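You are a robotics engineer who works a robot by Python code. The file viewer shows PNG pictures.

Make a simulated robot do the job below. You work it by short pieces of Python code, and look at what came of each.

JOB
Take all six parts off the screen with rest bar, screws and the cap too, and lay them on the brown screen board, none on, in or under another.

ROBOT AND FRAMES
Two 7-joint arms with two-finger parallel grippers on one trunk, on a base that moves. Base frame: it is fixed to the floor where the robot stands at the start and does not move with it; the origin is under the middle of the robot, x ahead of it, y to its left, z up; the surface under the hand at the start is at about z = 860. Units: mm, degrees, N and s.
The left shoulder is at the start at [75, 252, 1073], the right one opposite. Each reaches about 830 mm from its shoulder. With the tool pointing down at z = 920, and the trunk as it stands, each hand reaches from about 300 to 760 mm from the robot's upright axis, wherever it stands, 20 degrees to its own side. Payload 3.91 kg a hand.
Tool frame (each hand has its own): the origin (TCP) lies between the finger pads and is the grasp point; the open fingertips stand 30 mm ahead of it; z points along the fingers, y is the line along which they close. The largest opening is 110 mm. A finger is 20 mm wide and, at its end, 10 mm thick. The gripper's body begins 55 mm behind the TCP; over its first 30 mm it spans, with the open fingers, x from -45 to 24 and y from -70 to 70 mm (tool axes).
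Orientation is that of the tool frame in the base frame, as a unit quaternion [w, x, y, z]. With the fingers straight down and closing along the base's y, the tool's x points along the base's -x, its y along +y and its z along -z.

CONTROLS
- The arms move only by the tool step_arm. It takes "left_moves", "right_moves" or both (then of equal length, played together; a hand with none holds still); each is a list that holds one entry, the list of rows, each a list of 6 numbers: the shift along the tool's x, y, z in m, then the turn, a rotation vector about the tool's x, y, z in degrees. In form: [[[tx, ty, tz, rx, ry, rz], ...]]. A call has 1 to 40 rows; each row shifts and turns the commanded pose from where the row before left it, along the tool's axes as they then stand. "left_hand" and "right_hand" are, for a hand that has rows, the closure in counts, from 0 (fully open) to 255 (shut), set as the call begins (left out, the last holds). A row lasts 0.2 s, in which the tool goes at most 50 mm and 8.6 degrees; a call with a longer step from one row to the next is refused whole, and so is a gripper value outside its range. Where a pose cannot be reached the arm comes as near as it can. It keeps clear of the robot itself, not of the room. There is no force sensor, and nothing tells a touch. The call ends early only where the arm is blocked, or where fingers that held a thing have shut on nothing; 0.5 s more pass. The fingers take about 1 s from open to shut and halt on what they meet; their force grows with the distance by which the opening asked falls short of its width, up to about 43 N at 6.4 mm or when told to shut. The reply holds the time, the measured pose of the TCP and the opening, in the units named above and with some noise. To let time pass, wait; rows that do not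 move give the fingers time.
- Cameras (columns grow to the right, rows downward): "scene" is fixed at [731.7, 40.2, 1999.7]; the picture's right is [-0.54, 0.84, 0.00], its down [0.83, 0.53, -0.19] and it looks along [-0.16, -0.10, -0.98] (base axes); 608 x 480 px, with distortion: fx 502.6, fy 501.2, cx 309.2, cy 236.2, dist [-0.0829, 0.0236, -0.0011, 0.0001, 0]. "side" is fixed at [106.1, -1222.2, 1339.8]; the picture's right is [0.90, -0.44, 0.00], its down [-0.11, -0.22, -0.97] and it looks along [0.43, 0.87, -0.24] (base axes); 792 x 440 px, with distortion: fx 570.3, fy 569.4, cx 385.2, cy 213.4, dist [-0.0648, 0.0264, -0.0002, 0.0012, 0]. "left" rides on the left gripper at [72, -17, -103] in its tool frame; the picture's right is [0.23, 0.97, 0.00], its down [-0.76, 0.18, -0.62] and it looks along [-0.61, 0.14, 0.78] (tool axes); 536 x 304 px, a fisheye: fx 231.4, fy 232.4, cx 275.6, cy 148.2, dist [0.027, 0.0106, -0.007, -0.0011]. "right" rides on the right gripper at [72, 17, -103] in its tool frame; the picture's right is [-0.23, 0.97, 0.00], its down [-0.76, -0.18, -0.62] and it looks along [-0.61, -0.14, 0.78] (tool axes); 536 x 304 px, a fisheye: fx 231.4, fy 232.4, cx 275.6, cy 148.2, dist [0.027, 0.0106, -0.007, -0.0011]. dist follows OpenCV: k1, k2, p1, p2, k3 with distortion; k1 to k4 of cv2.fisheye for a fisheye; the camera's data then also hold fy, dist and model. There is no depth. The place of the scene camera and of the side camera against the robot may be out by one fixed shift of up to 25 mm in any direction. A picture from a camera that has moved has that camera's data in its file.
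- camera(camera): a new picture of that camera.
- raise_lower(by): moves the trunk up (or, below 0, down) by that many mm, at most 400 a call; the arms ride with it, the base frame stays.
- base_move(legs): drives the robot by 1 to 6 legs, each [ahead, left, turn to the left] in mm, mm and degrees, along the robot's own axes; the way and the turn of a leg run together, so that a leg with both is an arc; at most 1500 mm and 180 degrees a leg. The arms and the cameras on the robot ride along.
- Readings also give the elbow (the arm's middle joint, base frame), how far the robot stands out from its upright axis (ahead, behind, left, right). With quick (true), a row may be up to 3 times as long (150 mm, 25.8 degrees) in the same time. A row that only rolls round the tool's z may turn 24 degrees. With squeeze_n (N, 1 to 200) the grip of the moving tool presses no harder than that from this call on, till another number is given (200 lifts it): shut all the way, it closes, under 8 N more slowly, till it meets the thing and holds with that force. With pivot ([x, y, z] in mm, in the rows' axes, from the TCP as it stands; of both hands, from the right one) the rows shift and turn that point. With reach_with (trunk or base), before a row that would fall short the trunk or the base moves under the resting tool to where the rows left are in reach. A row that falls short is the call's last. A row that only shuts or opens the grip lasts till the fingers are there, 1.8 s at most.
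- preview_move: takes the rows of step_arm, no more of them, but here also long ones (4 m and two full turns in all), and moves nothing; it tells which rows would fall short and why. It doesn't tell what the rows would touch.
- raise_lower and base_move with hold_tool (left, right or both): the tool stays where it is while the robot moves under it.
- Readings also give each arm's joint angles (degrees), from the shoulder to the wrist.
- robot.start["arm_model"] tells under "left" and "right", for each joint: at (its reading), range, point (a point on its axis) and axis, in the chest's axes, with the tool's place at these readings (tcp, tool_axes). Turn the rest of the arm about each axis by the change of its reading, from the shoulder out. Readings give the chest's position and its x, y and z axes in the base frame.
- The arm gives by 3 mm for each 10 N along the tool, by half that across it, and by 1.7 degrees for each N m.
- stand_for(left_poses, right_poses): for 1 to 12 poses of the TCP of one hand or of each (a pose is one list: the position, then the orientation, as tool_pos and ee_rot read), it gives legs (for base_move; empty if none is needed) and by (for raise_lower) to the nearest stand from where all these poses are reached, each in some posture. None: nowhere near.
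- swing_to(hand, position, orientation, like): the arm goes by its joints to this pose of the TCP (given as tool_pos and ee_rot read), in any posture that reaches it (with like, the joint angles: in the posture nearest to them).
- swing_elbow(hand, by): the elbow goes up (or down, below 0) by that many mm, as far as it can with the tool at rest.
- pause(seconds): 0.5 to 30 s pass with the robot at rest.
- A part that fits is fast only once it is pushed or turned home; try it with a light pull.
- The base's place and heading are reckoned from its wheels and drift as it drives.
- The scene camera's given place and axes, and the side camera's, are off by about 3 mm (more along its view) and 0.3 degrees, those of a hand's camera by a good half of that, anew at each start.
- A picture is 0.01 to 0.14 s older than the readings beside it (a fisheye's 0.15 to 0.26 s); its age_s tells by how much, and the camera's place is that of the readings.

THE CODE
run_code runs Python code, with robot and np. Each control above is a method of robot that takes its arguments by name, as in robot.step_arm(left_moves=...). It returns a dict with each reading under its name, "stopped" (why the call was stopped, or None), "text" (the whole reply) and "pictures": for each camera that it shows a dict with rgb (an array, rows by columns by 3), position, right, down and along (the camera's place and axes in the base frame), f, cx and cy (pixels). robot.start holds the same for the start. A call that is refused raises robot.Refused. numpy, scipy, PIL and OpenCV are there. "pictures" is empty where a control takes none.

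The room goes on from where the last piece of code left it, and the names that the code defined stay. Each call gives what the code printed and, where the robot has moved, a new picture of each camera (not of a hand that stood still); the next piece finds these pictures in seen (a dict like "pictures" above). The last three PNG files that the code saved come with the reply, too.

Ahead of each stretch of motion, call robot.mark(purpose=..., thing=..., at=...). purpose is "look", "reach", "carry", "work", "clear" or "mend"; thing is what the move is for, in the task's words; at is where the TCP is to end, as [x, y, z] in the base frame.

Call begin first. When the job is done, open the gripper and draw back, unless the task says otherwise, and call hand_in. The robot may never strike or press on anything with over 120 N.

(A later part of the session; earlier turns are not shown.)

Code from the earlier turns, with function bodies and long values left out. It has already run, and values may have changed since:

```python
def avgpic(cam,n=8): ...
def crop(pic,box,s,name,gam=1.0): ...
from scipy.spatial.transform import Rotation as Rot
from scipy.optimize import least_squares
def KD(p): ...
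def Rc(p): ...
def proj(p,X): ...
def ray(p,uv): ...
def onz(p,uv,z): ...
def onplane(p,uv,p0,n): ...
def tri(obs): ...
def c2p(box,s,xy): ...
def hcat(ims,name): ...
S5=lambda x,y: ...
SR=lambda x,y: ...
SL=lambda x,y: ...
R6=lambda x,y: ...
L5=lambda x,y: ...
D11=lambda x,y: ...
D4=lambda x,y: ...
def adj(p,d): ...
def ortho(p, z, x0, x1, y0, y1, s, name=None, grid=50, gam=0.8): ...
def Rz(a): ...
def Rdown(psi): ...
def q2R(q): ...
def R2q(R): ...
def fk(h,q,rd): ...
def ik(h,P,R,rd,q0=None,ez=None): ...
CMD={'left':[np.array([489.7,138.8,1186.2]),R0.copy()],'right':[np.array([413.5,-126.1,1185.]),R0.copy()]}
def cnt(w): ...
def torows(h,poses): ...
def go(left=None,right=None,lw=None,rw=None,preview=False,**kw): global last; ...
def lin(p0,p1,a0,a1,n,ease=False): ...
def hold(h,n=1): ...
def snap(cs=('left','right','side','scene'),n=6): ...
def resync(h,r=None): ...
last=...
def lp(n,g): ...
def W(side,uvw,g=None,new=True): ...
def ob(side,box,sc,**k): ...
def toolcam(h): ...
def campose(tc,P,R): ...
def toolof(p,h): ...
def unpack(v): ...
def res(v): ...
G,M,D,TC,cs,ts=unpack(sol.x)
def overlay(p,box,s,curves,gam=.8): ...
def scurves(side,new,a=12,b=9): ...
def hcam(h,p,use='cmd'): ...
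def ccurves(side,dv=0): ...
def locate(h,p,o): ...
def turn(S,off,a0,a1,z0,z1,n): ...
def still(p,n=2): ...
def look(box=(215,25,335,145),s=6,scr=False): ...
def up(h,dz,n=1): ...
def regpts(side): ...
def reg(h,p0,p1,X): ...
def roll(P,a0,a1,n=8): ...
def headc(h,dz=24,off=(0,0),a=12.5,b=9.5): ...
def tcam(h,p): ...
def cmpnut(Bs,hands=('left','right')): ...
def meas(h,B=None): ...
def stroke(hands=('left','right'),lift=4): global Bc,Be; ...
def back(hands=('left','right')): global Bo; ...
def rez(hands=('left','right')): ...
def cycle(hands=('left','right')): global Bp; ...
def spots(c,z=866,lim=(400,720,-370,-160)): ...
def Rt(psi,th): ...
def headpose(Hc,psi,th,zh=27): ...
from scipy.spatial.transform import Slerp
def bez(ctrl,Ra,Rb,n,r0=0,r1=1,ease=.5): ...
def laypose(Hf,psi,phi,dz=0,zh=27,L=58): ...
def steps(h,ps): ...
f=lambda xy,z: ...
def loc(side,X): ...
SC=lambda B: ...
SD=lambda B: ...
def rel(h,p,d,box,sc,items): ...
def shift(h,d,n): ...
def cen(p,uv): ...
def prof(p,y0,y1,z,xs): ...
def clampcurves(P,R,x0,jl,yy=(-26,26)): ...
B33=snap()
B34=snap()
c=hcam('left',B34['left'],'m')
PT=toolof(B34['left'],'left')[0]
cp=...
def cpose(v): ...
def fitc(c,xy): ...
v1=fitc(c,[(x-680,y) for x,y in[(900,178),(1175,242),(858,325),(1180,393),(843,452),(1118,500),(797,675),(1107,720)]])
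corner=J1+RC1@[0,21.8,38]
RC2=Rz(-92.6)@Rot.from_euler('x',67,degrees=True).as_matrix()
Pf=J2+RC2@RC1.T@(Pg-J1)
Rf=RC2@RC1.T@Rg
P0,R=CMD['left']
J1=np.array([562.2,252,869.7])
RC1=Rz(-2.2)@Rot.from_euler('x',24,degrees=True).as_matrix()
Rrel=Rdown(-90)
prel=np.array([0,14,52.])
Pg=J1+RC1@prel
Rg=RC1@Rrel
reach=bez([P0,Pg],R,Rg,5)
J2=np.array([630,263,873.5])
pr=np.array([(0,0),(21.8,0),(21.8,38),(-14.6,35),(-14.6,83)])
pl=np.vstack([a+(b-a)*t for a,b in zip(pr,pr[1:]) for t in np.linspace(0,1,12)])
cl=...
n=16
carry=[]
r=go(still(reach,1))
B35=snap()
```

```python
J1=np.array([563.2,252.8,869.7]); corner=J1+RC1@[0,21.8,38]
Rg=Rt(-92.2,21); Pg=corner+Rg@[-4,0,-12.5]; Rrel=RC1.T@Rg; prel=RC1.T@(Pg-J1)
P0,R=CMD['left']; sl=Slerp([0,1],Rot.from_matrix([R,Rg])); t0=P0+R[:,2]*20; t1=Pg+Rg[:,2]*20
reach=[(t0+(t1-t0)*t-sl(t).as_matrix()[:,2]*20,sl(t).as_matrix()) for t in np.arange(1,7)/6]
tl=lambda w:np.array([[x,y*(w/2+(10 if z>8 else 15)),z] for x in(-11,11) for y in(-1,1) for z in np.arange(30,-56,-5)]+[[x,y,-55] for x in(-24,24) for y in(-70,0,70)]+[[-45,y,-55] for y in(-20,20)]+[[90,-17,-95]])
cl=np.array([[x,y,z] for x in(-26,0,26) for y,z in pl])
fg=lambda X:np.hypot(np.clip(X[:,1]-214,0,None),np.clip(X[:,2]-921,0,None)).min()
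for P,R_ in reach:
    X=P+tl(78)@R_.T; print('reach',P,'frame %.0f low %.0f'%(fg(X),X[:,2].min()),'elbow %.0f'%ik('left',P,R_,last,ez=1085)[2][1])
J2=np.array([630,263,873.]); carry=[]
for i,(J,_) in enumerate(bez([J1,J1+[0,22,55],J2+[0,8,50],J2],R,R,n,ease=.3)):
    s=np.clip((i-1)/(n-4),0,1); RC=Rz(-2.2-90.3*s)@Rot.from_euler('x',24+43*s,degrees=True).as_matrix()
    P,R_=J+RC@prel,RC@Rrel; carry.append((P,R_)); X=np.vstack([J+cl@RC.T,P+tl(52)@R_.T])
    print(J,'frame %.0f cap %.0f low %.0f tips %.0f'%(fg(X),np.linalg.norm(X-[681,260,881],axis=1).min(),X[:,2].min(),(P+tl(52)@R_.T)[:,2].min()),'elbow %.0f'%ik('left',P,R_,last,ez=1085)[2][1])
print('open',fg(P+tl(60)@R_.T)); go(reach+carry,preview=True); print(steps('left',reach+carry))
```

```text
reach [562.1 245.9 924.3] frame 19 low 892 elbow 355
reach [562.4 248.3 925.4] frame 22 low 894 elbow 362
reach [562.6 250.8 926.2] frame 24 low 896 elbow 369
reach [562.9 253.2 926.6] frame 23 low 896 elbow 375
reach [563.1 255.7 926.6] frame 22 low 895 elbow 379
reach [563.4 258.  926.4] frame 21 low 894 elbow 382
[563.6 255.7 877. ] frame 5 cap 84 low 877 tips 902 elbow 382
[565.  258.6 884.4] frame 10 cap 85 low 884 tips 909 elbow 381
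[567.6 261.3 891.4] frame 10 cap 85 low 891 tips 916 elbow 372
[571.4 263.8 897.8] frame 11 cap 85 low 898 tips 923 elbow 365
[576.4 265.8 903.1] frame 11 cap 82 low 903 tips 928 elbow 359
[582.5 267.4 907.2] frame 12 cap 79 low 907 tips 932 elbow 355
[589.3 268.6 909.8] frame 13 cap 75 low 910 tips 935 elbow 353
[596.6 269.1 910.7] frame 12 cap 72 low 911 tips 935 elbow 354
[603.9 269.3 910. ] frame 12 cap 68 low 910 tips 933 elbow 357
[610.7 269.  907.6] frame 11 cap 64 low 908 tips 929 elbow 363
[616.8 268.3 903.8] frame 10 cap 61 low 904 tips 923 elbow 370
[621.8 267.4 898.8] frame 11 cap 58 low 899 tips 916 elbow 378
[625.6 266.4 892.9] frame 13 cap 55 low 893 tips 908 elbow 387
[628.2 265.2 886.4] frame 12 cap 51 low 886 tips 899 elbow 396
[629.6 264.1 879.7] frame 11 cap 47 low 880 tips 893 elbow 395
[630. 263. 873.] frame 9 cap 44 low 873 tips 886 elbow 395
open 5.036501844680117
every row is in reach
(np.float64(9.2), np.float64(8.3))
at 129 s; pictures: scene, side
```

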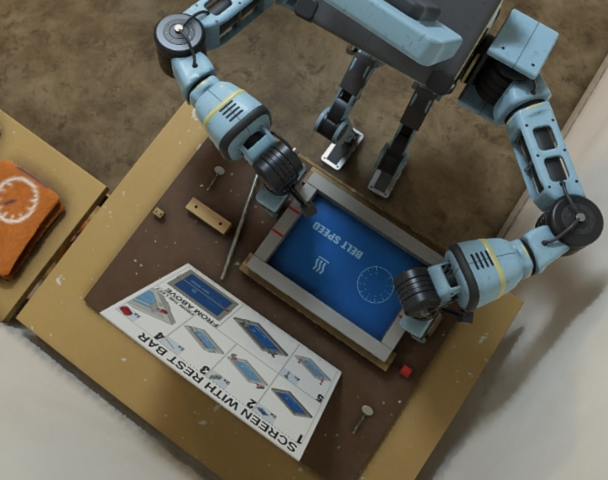

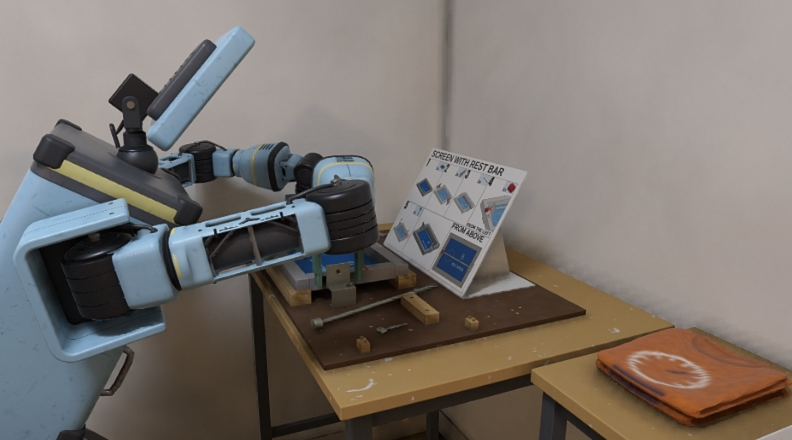

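```python
robot.mark(purpose='mend',thing='left clamp',at=[round(x) for x in carry[-1][0]])
r=go(reach,lw=72); print(r['left_elbow'],r['stands out'][2]-144)
assert r['stands out'][2]-144<478 and not r['stopped']
r=go(hold('left',2),lw=0)
B36=snap(); zg=meas('left',B36)-CMD['left'][0]; print(zg)
assert 49<r['left_gripper_width']<53.5
carry=[(P+[0,2*(i+1)/16,0],R_) for i,(P,R_) in enumerate(carry)]
r=go(still(carry,2)); print(r['left_elbow'],r['stands out'][2]-144,r['chest position'])
B37=snap(); print(meas('left',B37)-CMD['left'][0])
cc=[(np.array([[x,y,z] for y,z in pr])-prel)@Rrel for x in(-26,26)]
hcat([overlay(tcam('left',B['left']),(195,30,365,190),4,cc,.6) for B in(B36,B37)],'a.png')
```

```text
left t 130.4 pos [563.8, 259.2, 929.1] err [0.4 1.2 2.7] rot [-0.   0.1  0.1] w 71.7 q [123.7, 61.0, -87.0, 76.9, 110.3, -89.6, -75.1]
[260.8, 384.3, 1079.4] 449.0
left t 131.4 pos [563.7, 259.1, 929.0] err [0.3 1.1 2.6] rot [-0.   0.1  0.1] w 51.7 q [123.7, 61.0, -87.0, 77.0, 110.2, -89.6, -75.0]
[-0.4  0.9  2.3]
left t 135.1 pos [594.4, 266.6, 918.1] err [-0.8  0.1  0.1] rot [-0.1  0.3  0.1] w 51.7 q [123.5, 65.2, -88.8, 94.9, 81.0, -73.5, -151.3]
[242.9, 395.3, 1078.2] 464.0 [57.9, -145.0, 1083.4]
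[-0.7  0.  -0.2]
at 135 s; pictures: scene, left, side, a.png
```

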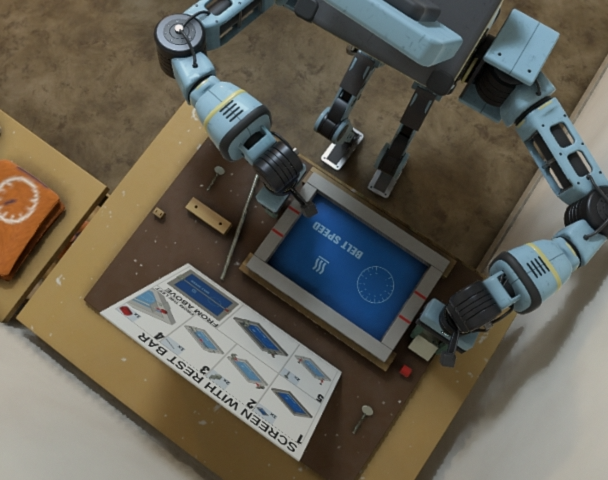

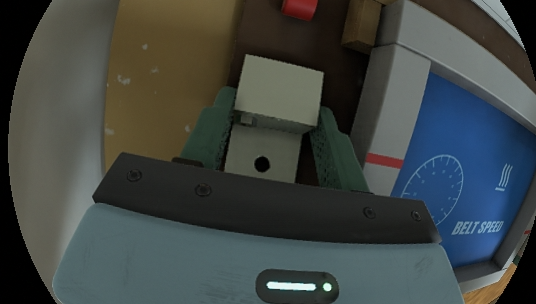

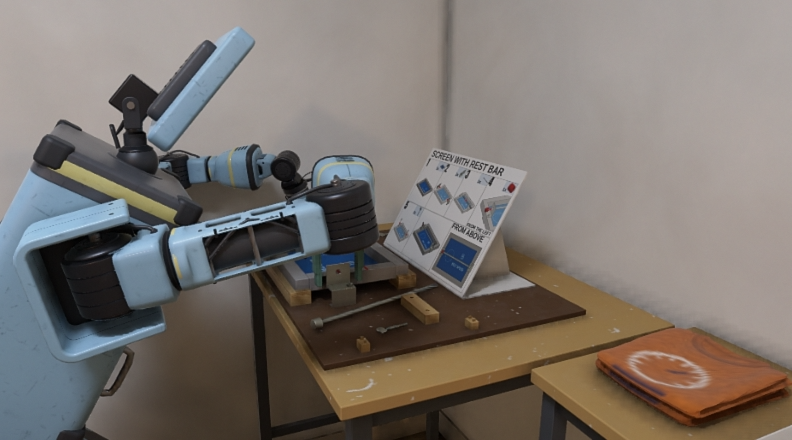

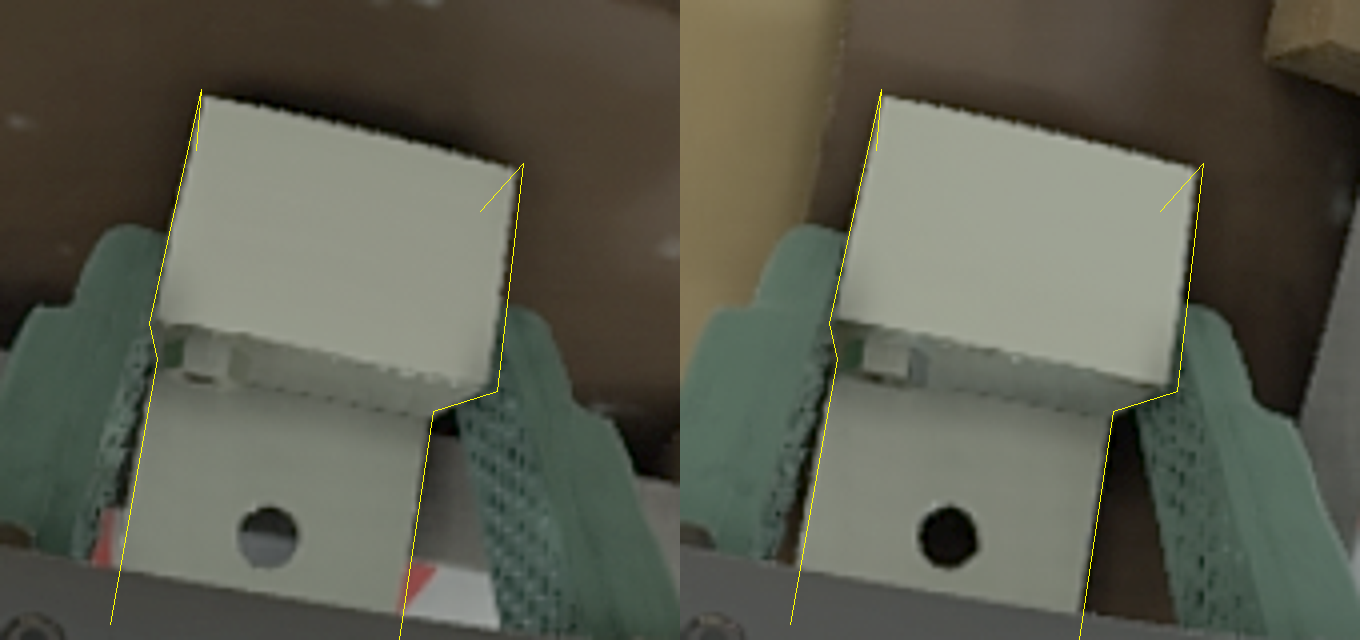

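```python
r=go(shift('left',[0,-.8,-2],1))
robot.mark(purpose='clear',thing='clamps',at=[560,130,1070])
r=go(hold('left',2),lw=61)
B38=snap()
hcat([overlay(tcam('left',B['left']),(175,20,385,190),3.3,cc,.6) for B in(B37,B38)],'a.png')
hcat([crop(B['right'],(195,30,365,190),4,None,.7) for B in(B34,B38)],'b.png')
```

```text
left t 135.6 pos [594.4, 266.7, 917.8] err [-0.8  1.   1.8] rot [-0.3  0.2  0.2] w 51.7 q [125.4, 65.2, -91.5, 94.8, 81.6, -72.5, -151.1]
left t 136.4 pos [594.4, 266.5, 916.6] err [-0.8  0.8  0.6] rot [-0.2  0.2  0.1] w 61.1 q [125.3, 65.2, -91.4, 94.9, 81.6, -72.5, -151.1]
at 136 s; pictures: scene, left, side, a.png, b.png
```

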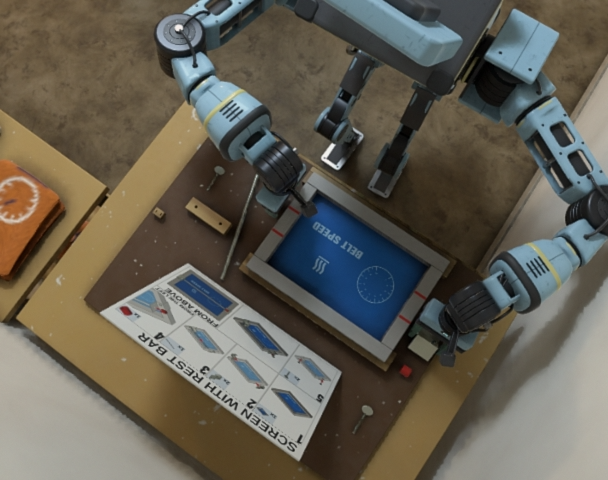

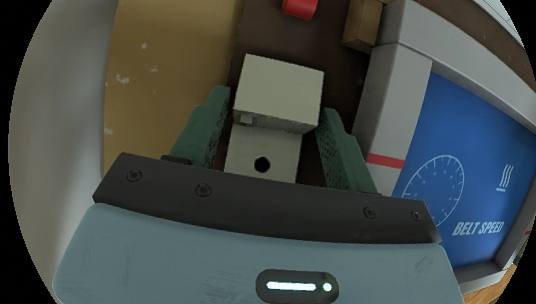

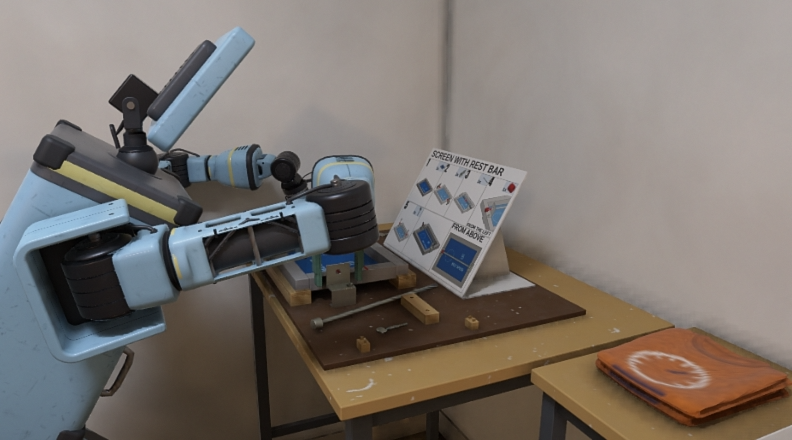

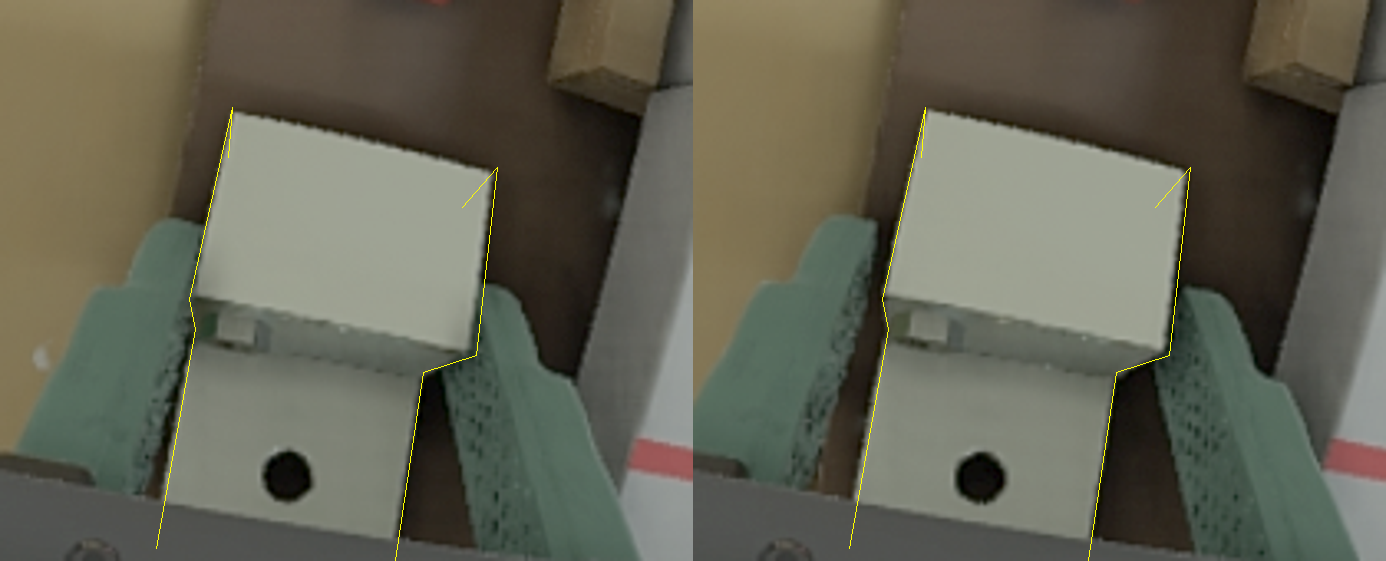

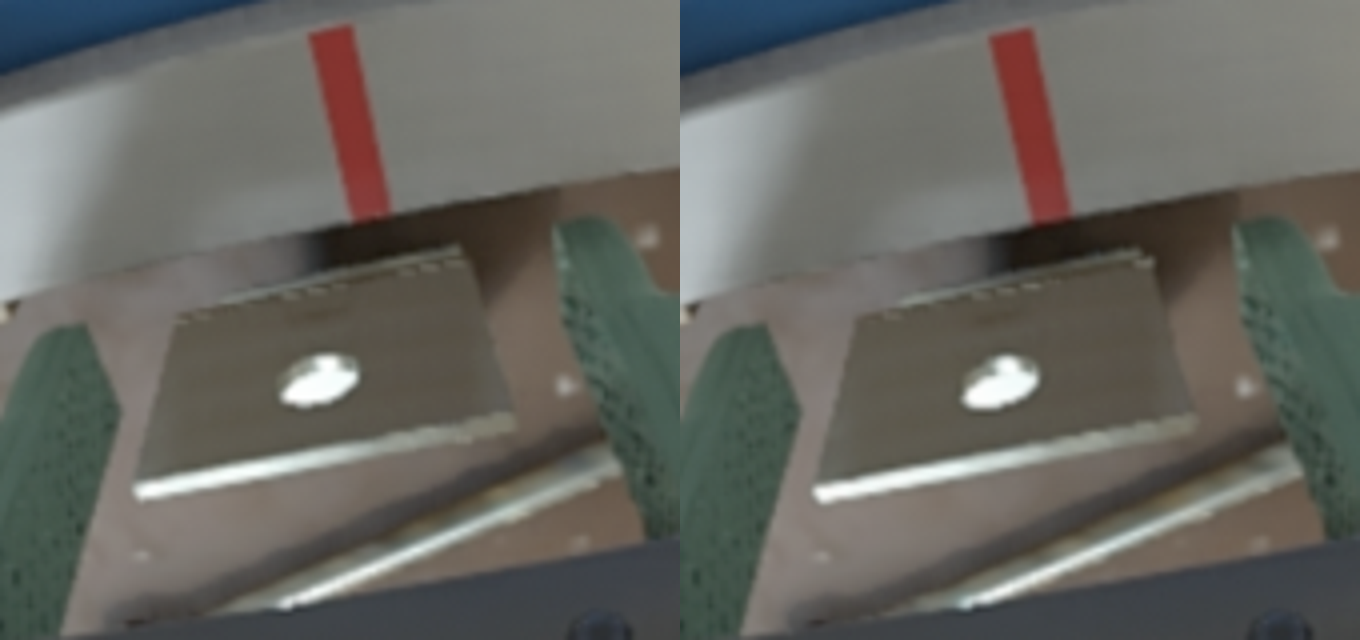

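```python
robot.mark(purpose='clear',thing='clamps',at=[575,120,1090])
r=go([(CMD['left'][0]+[0,0,s],CMD['left'][1]) for s in(8,22,42,65)],[(CMD['right'][0]+[0,0,s],CMD['right'][1]) for s in(8,22,42,65)])
P0,R=CMD['left']; Q0,Rr=CMD['right']
r=go(still(bez([P0,P0+[0,-20,70],[575,120,1090]],R,R,7),1),bez([Q0,[490,-172,1105]],Rr,Rr,7),lw=110,rw=110); print(r['left_elbow'],r['stands out'][2]-144)
BF=snap(n=10)
ortho(SC(BF),876,360,960,-460,340,1.7,'a.png',grid=50)
crop(BF['side'],(230,190,550,380),4,'b.png',.7)
fc=[np.array([W('L',lp('F+',G),G,0),W('L',lp('F-',G),G,0),W('R',lp('F+',G),G,0),W('R',lp('F-',G),G,0),W('L',lp('F+',G),G,0)])]
hcat([overlay(SC(BF),(230,150,470,390),3,fc),crop(BF['right'],(170,0,410,180),3,None)],'c.png')
```

```text
left t 137.7 pos [593.3, 263.1, 980.2] err [-1.9 -2.6 -0.8] rot [-0.2  0.2  0.1] w 61.1 q [130.2, 63.9, -87.3, 93.2, 84.6, -80.8, -152.5]
right t 137.7 pos [503.3, -166.6, 1008.9] err [ 2.6 -2.1  2.2] rot [-0.2  0.2  0.3] w 77.5 q [137.8, 14.2, -89.6, 87.5, -74.3, 95.2, -14.0]
left t 139.7 pos [573.3, 118.3, 1088.7] err [-1.7 -1.7 -1.3] rot [-0.2  0.2  0.1] w 109.8 q [140.5, 47.8, -82.8, 96.9, 89.4, -94.6, -132.9]
right t 139.7 pos [491.0, -170.9, 1107.2] err [1.  1.1 2.2] rot [-0.2  0.2  0.3] w 109.9 q [146.3, 13.0, -85.0, 81.3, -67.0, 103.7, -16.0]
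[307.4, 330.8, 1158.5] 406.0
at 140 s; pictures: scene, right, left, side, a.png, b.png, c.png
```

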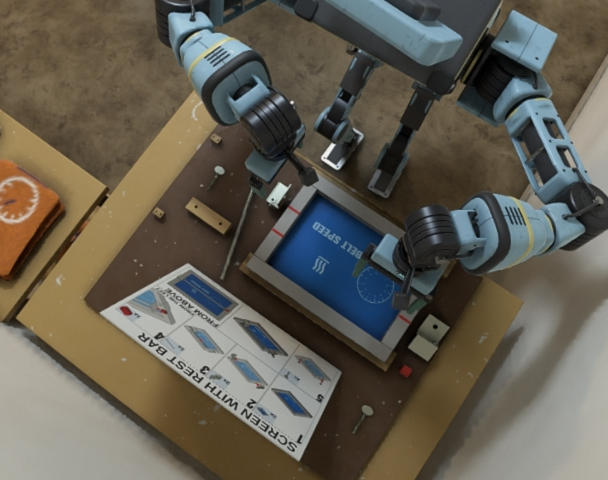

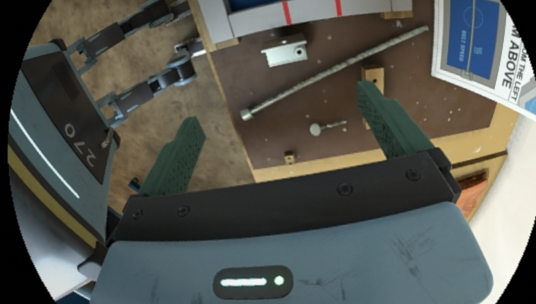

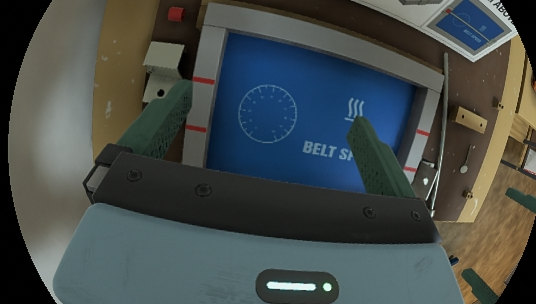

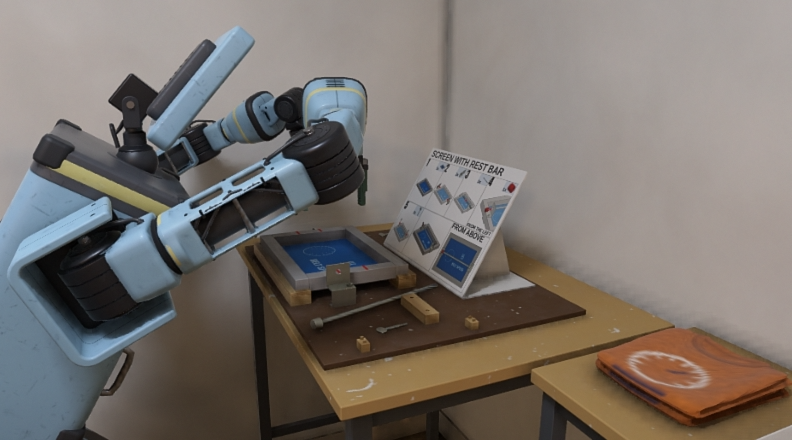

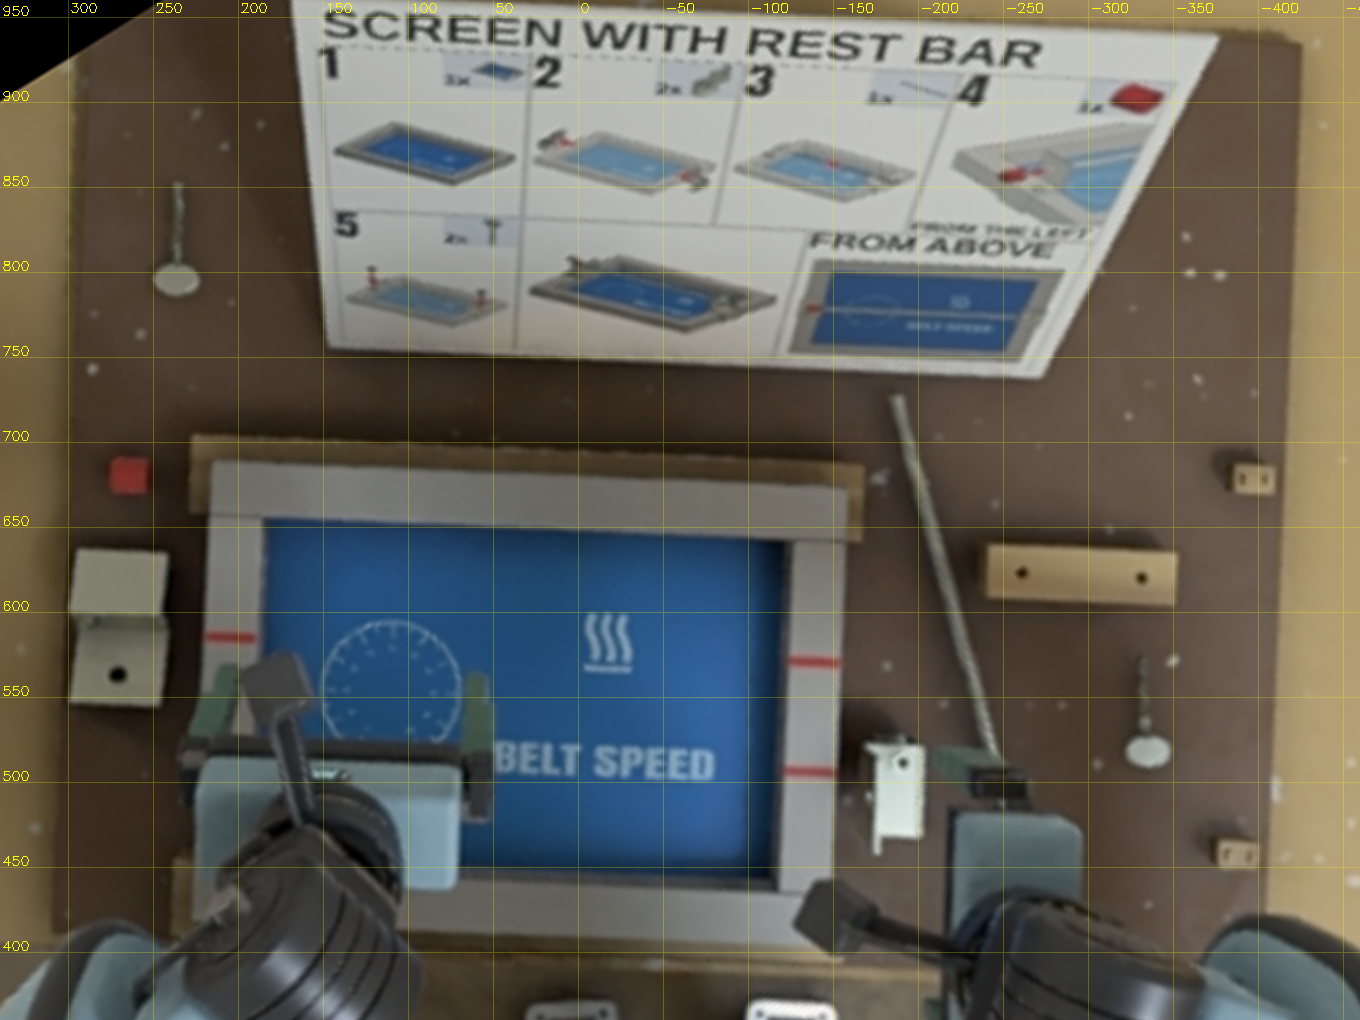

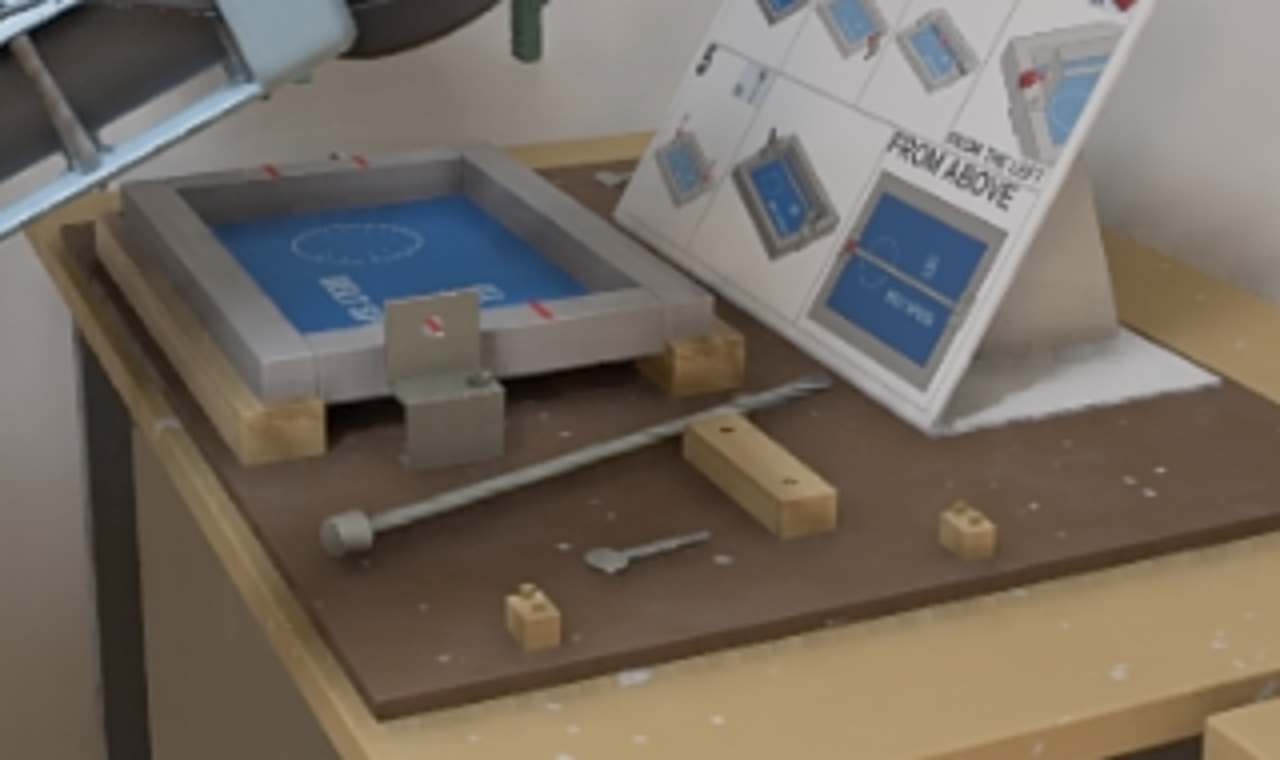

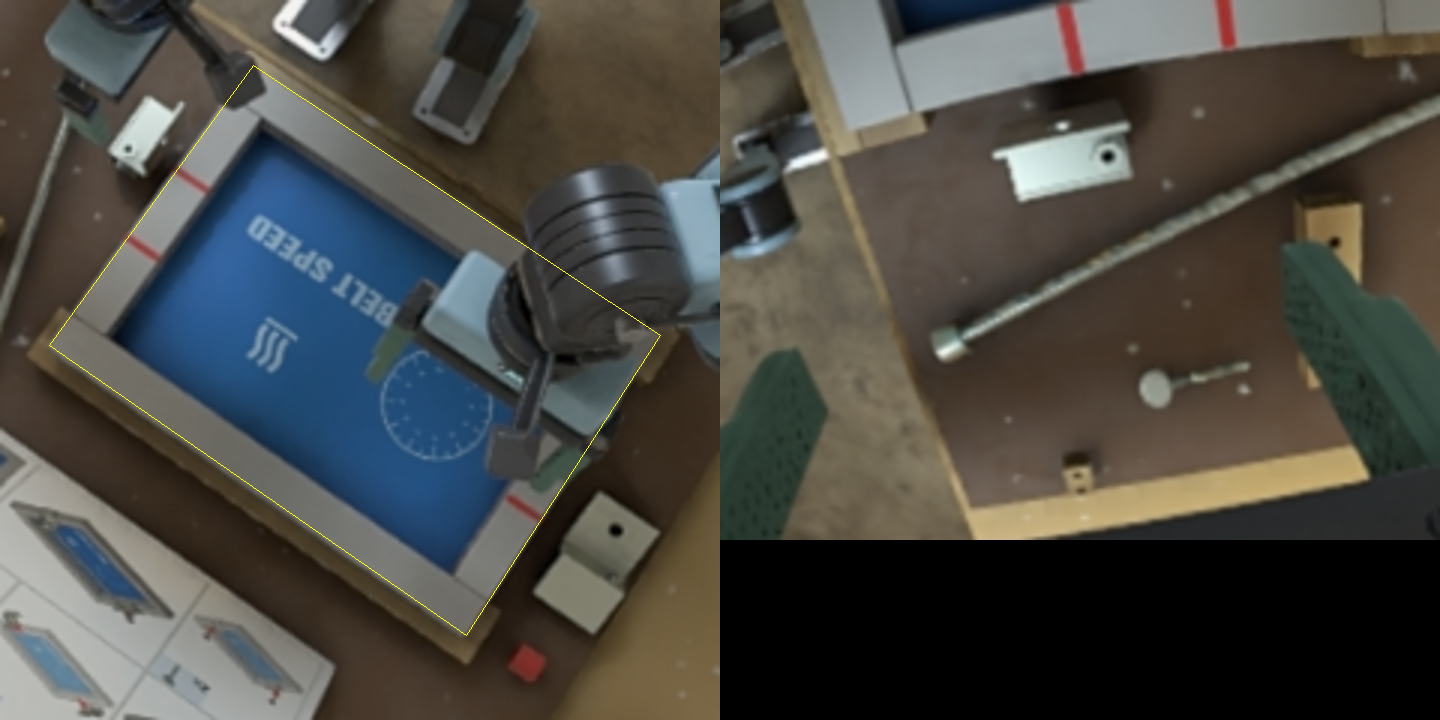

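Request:
hand_in()

```text
Handed in.
```

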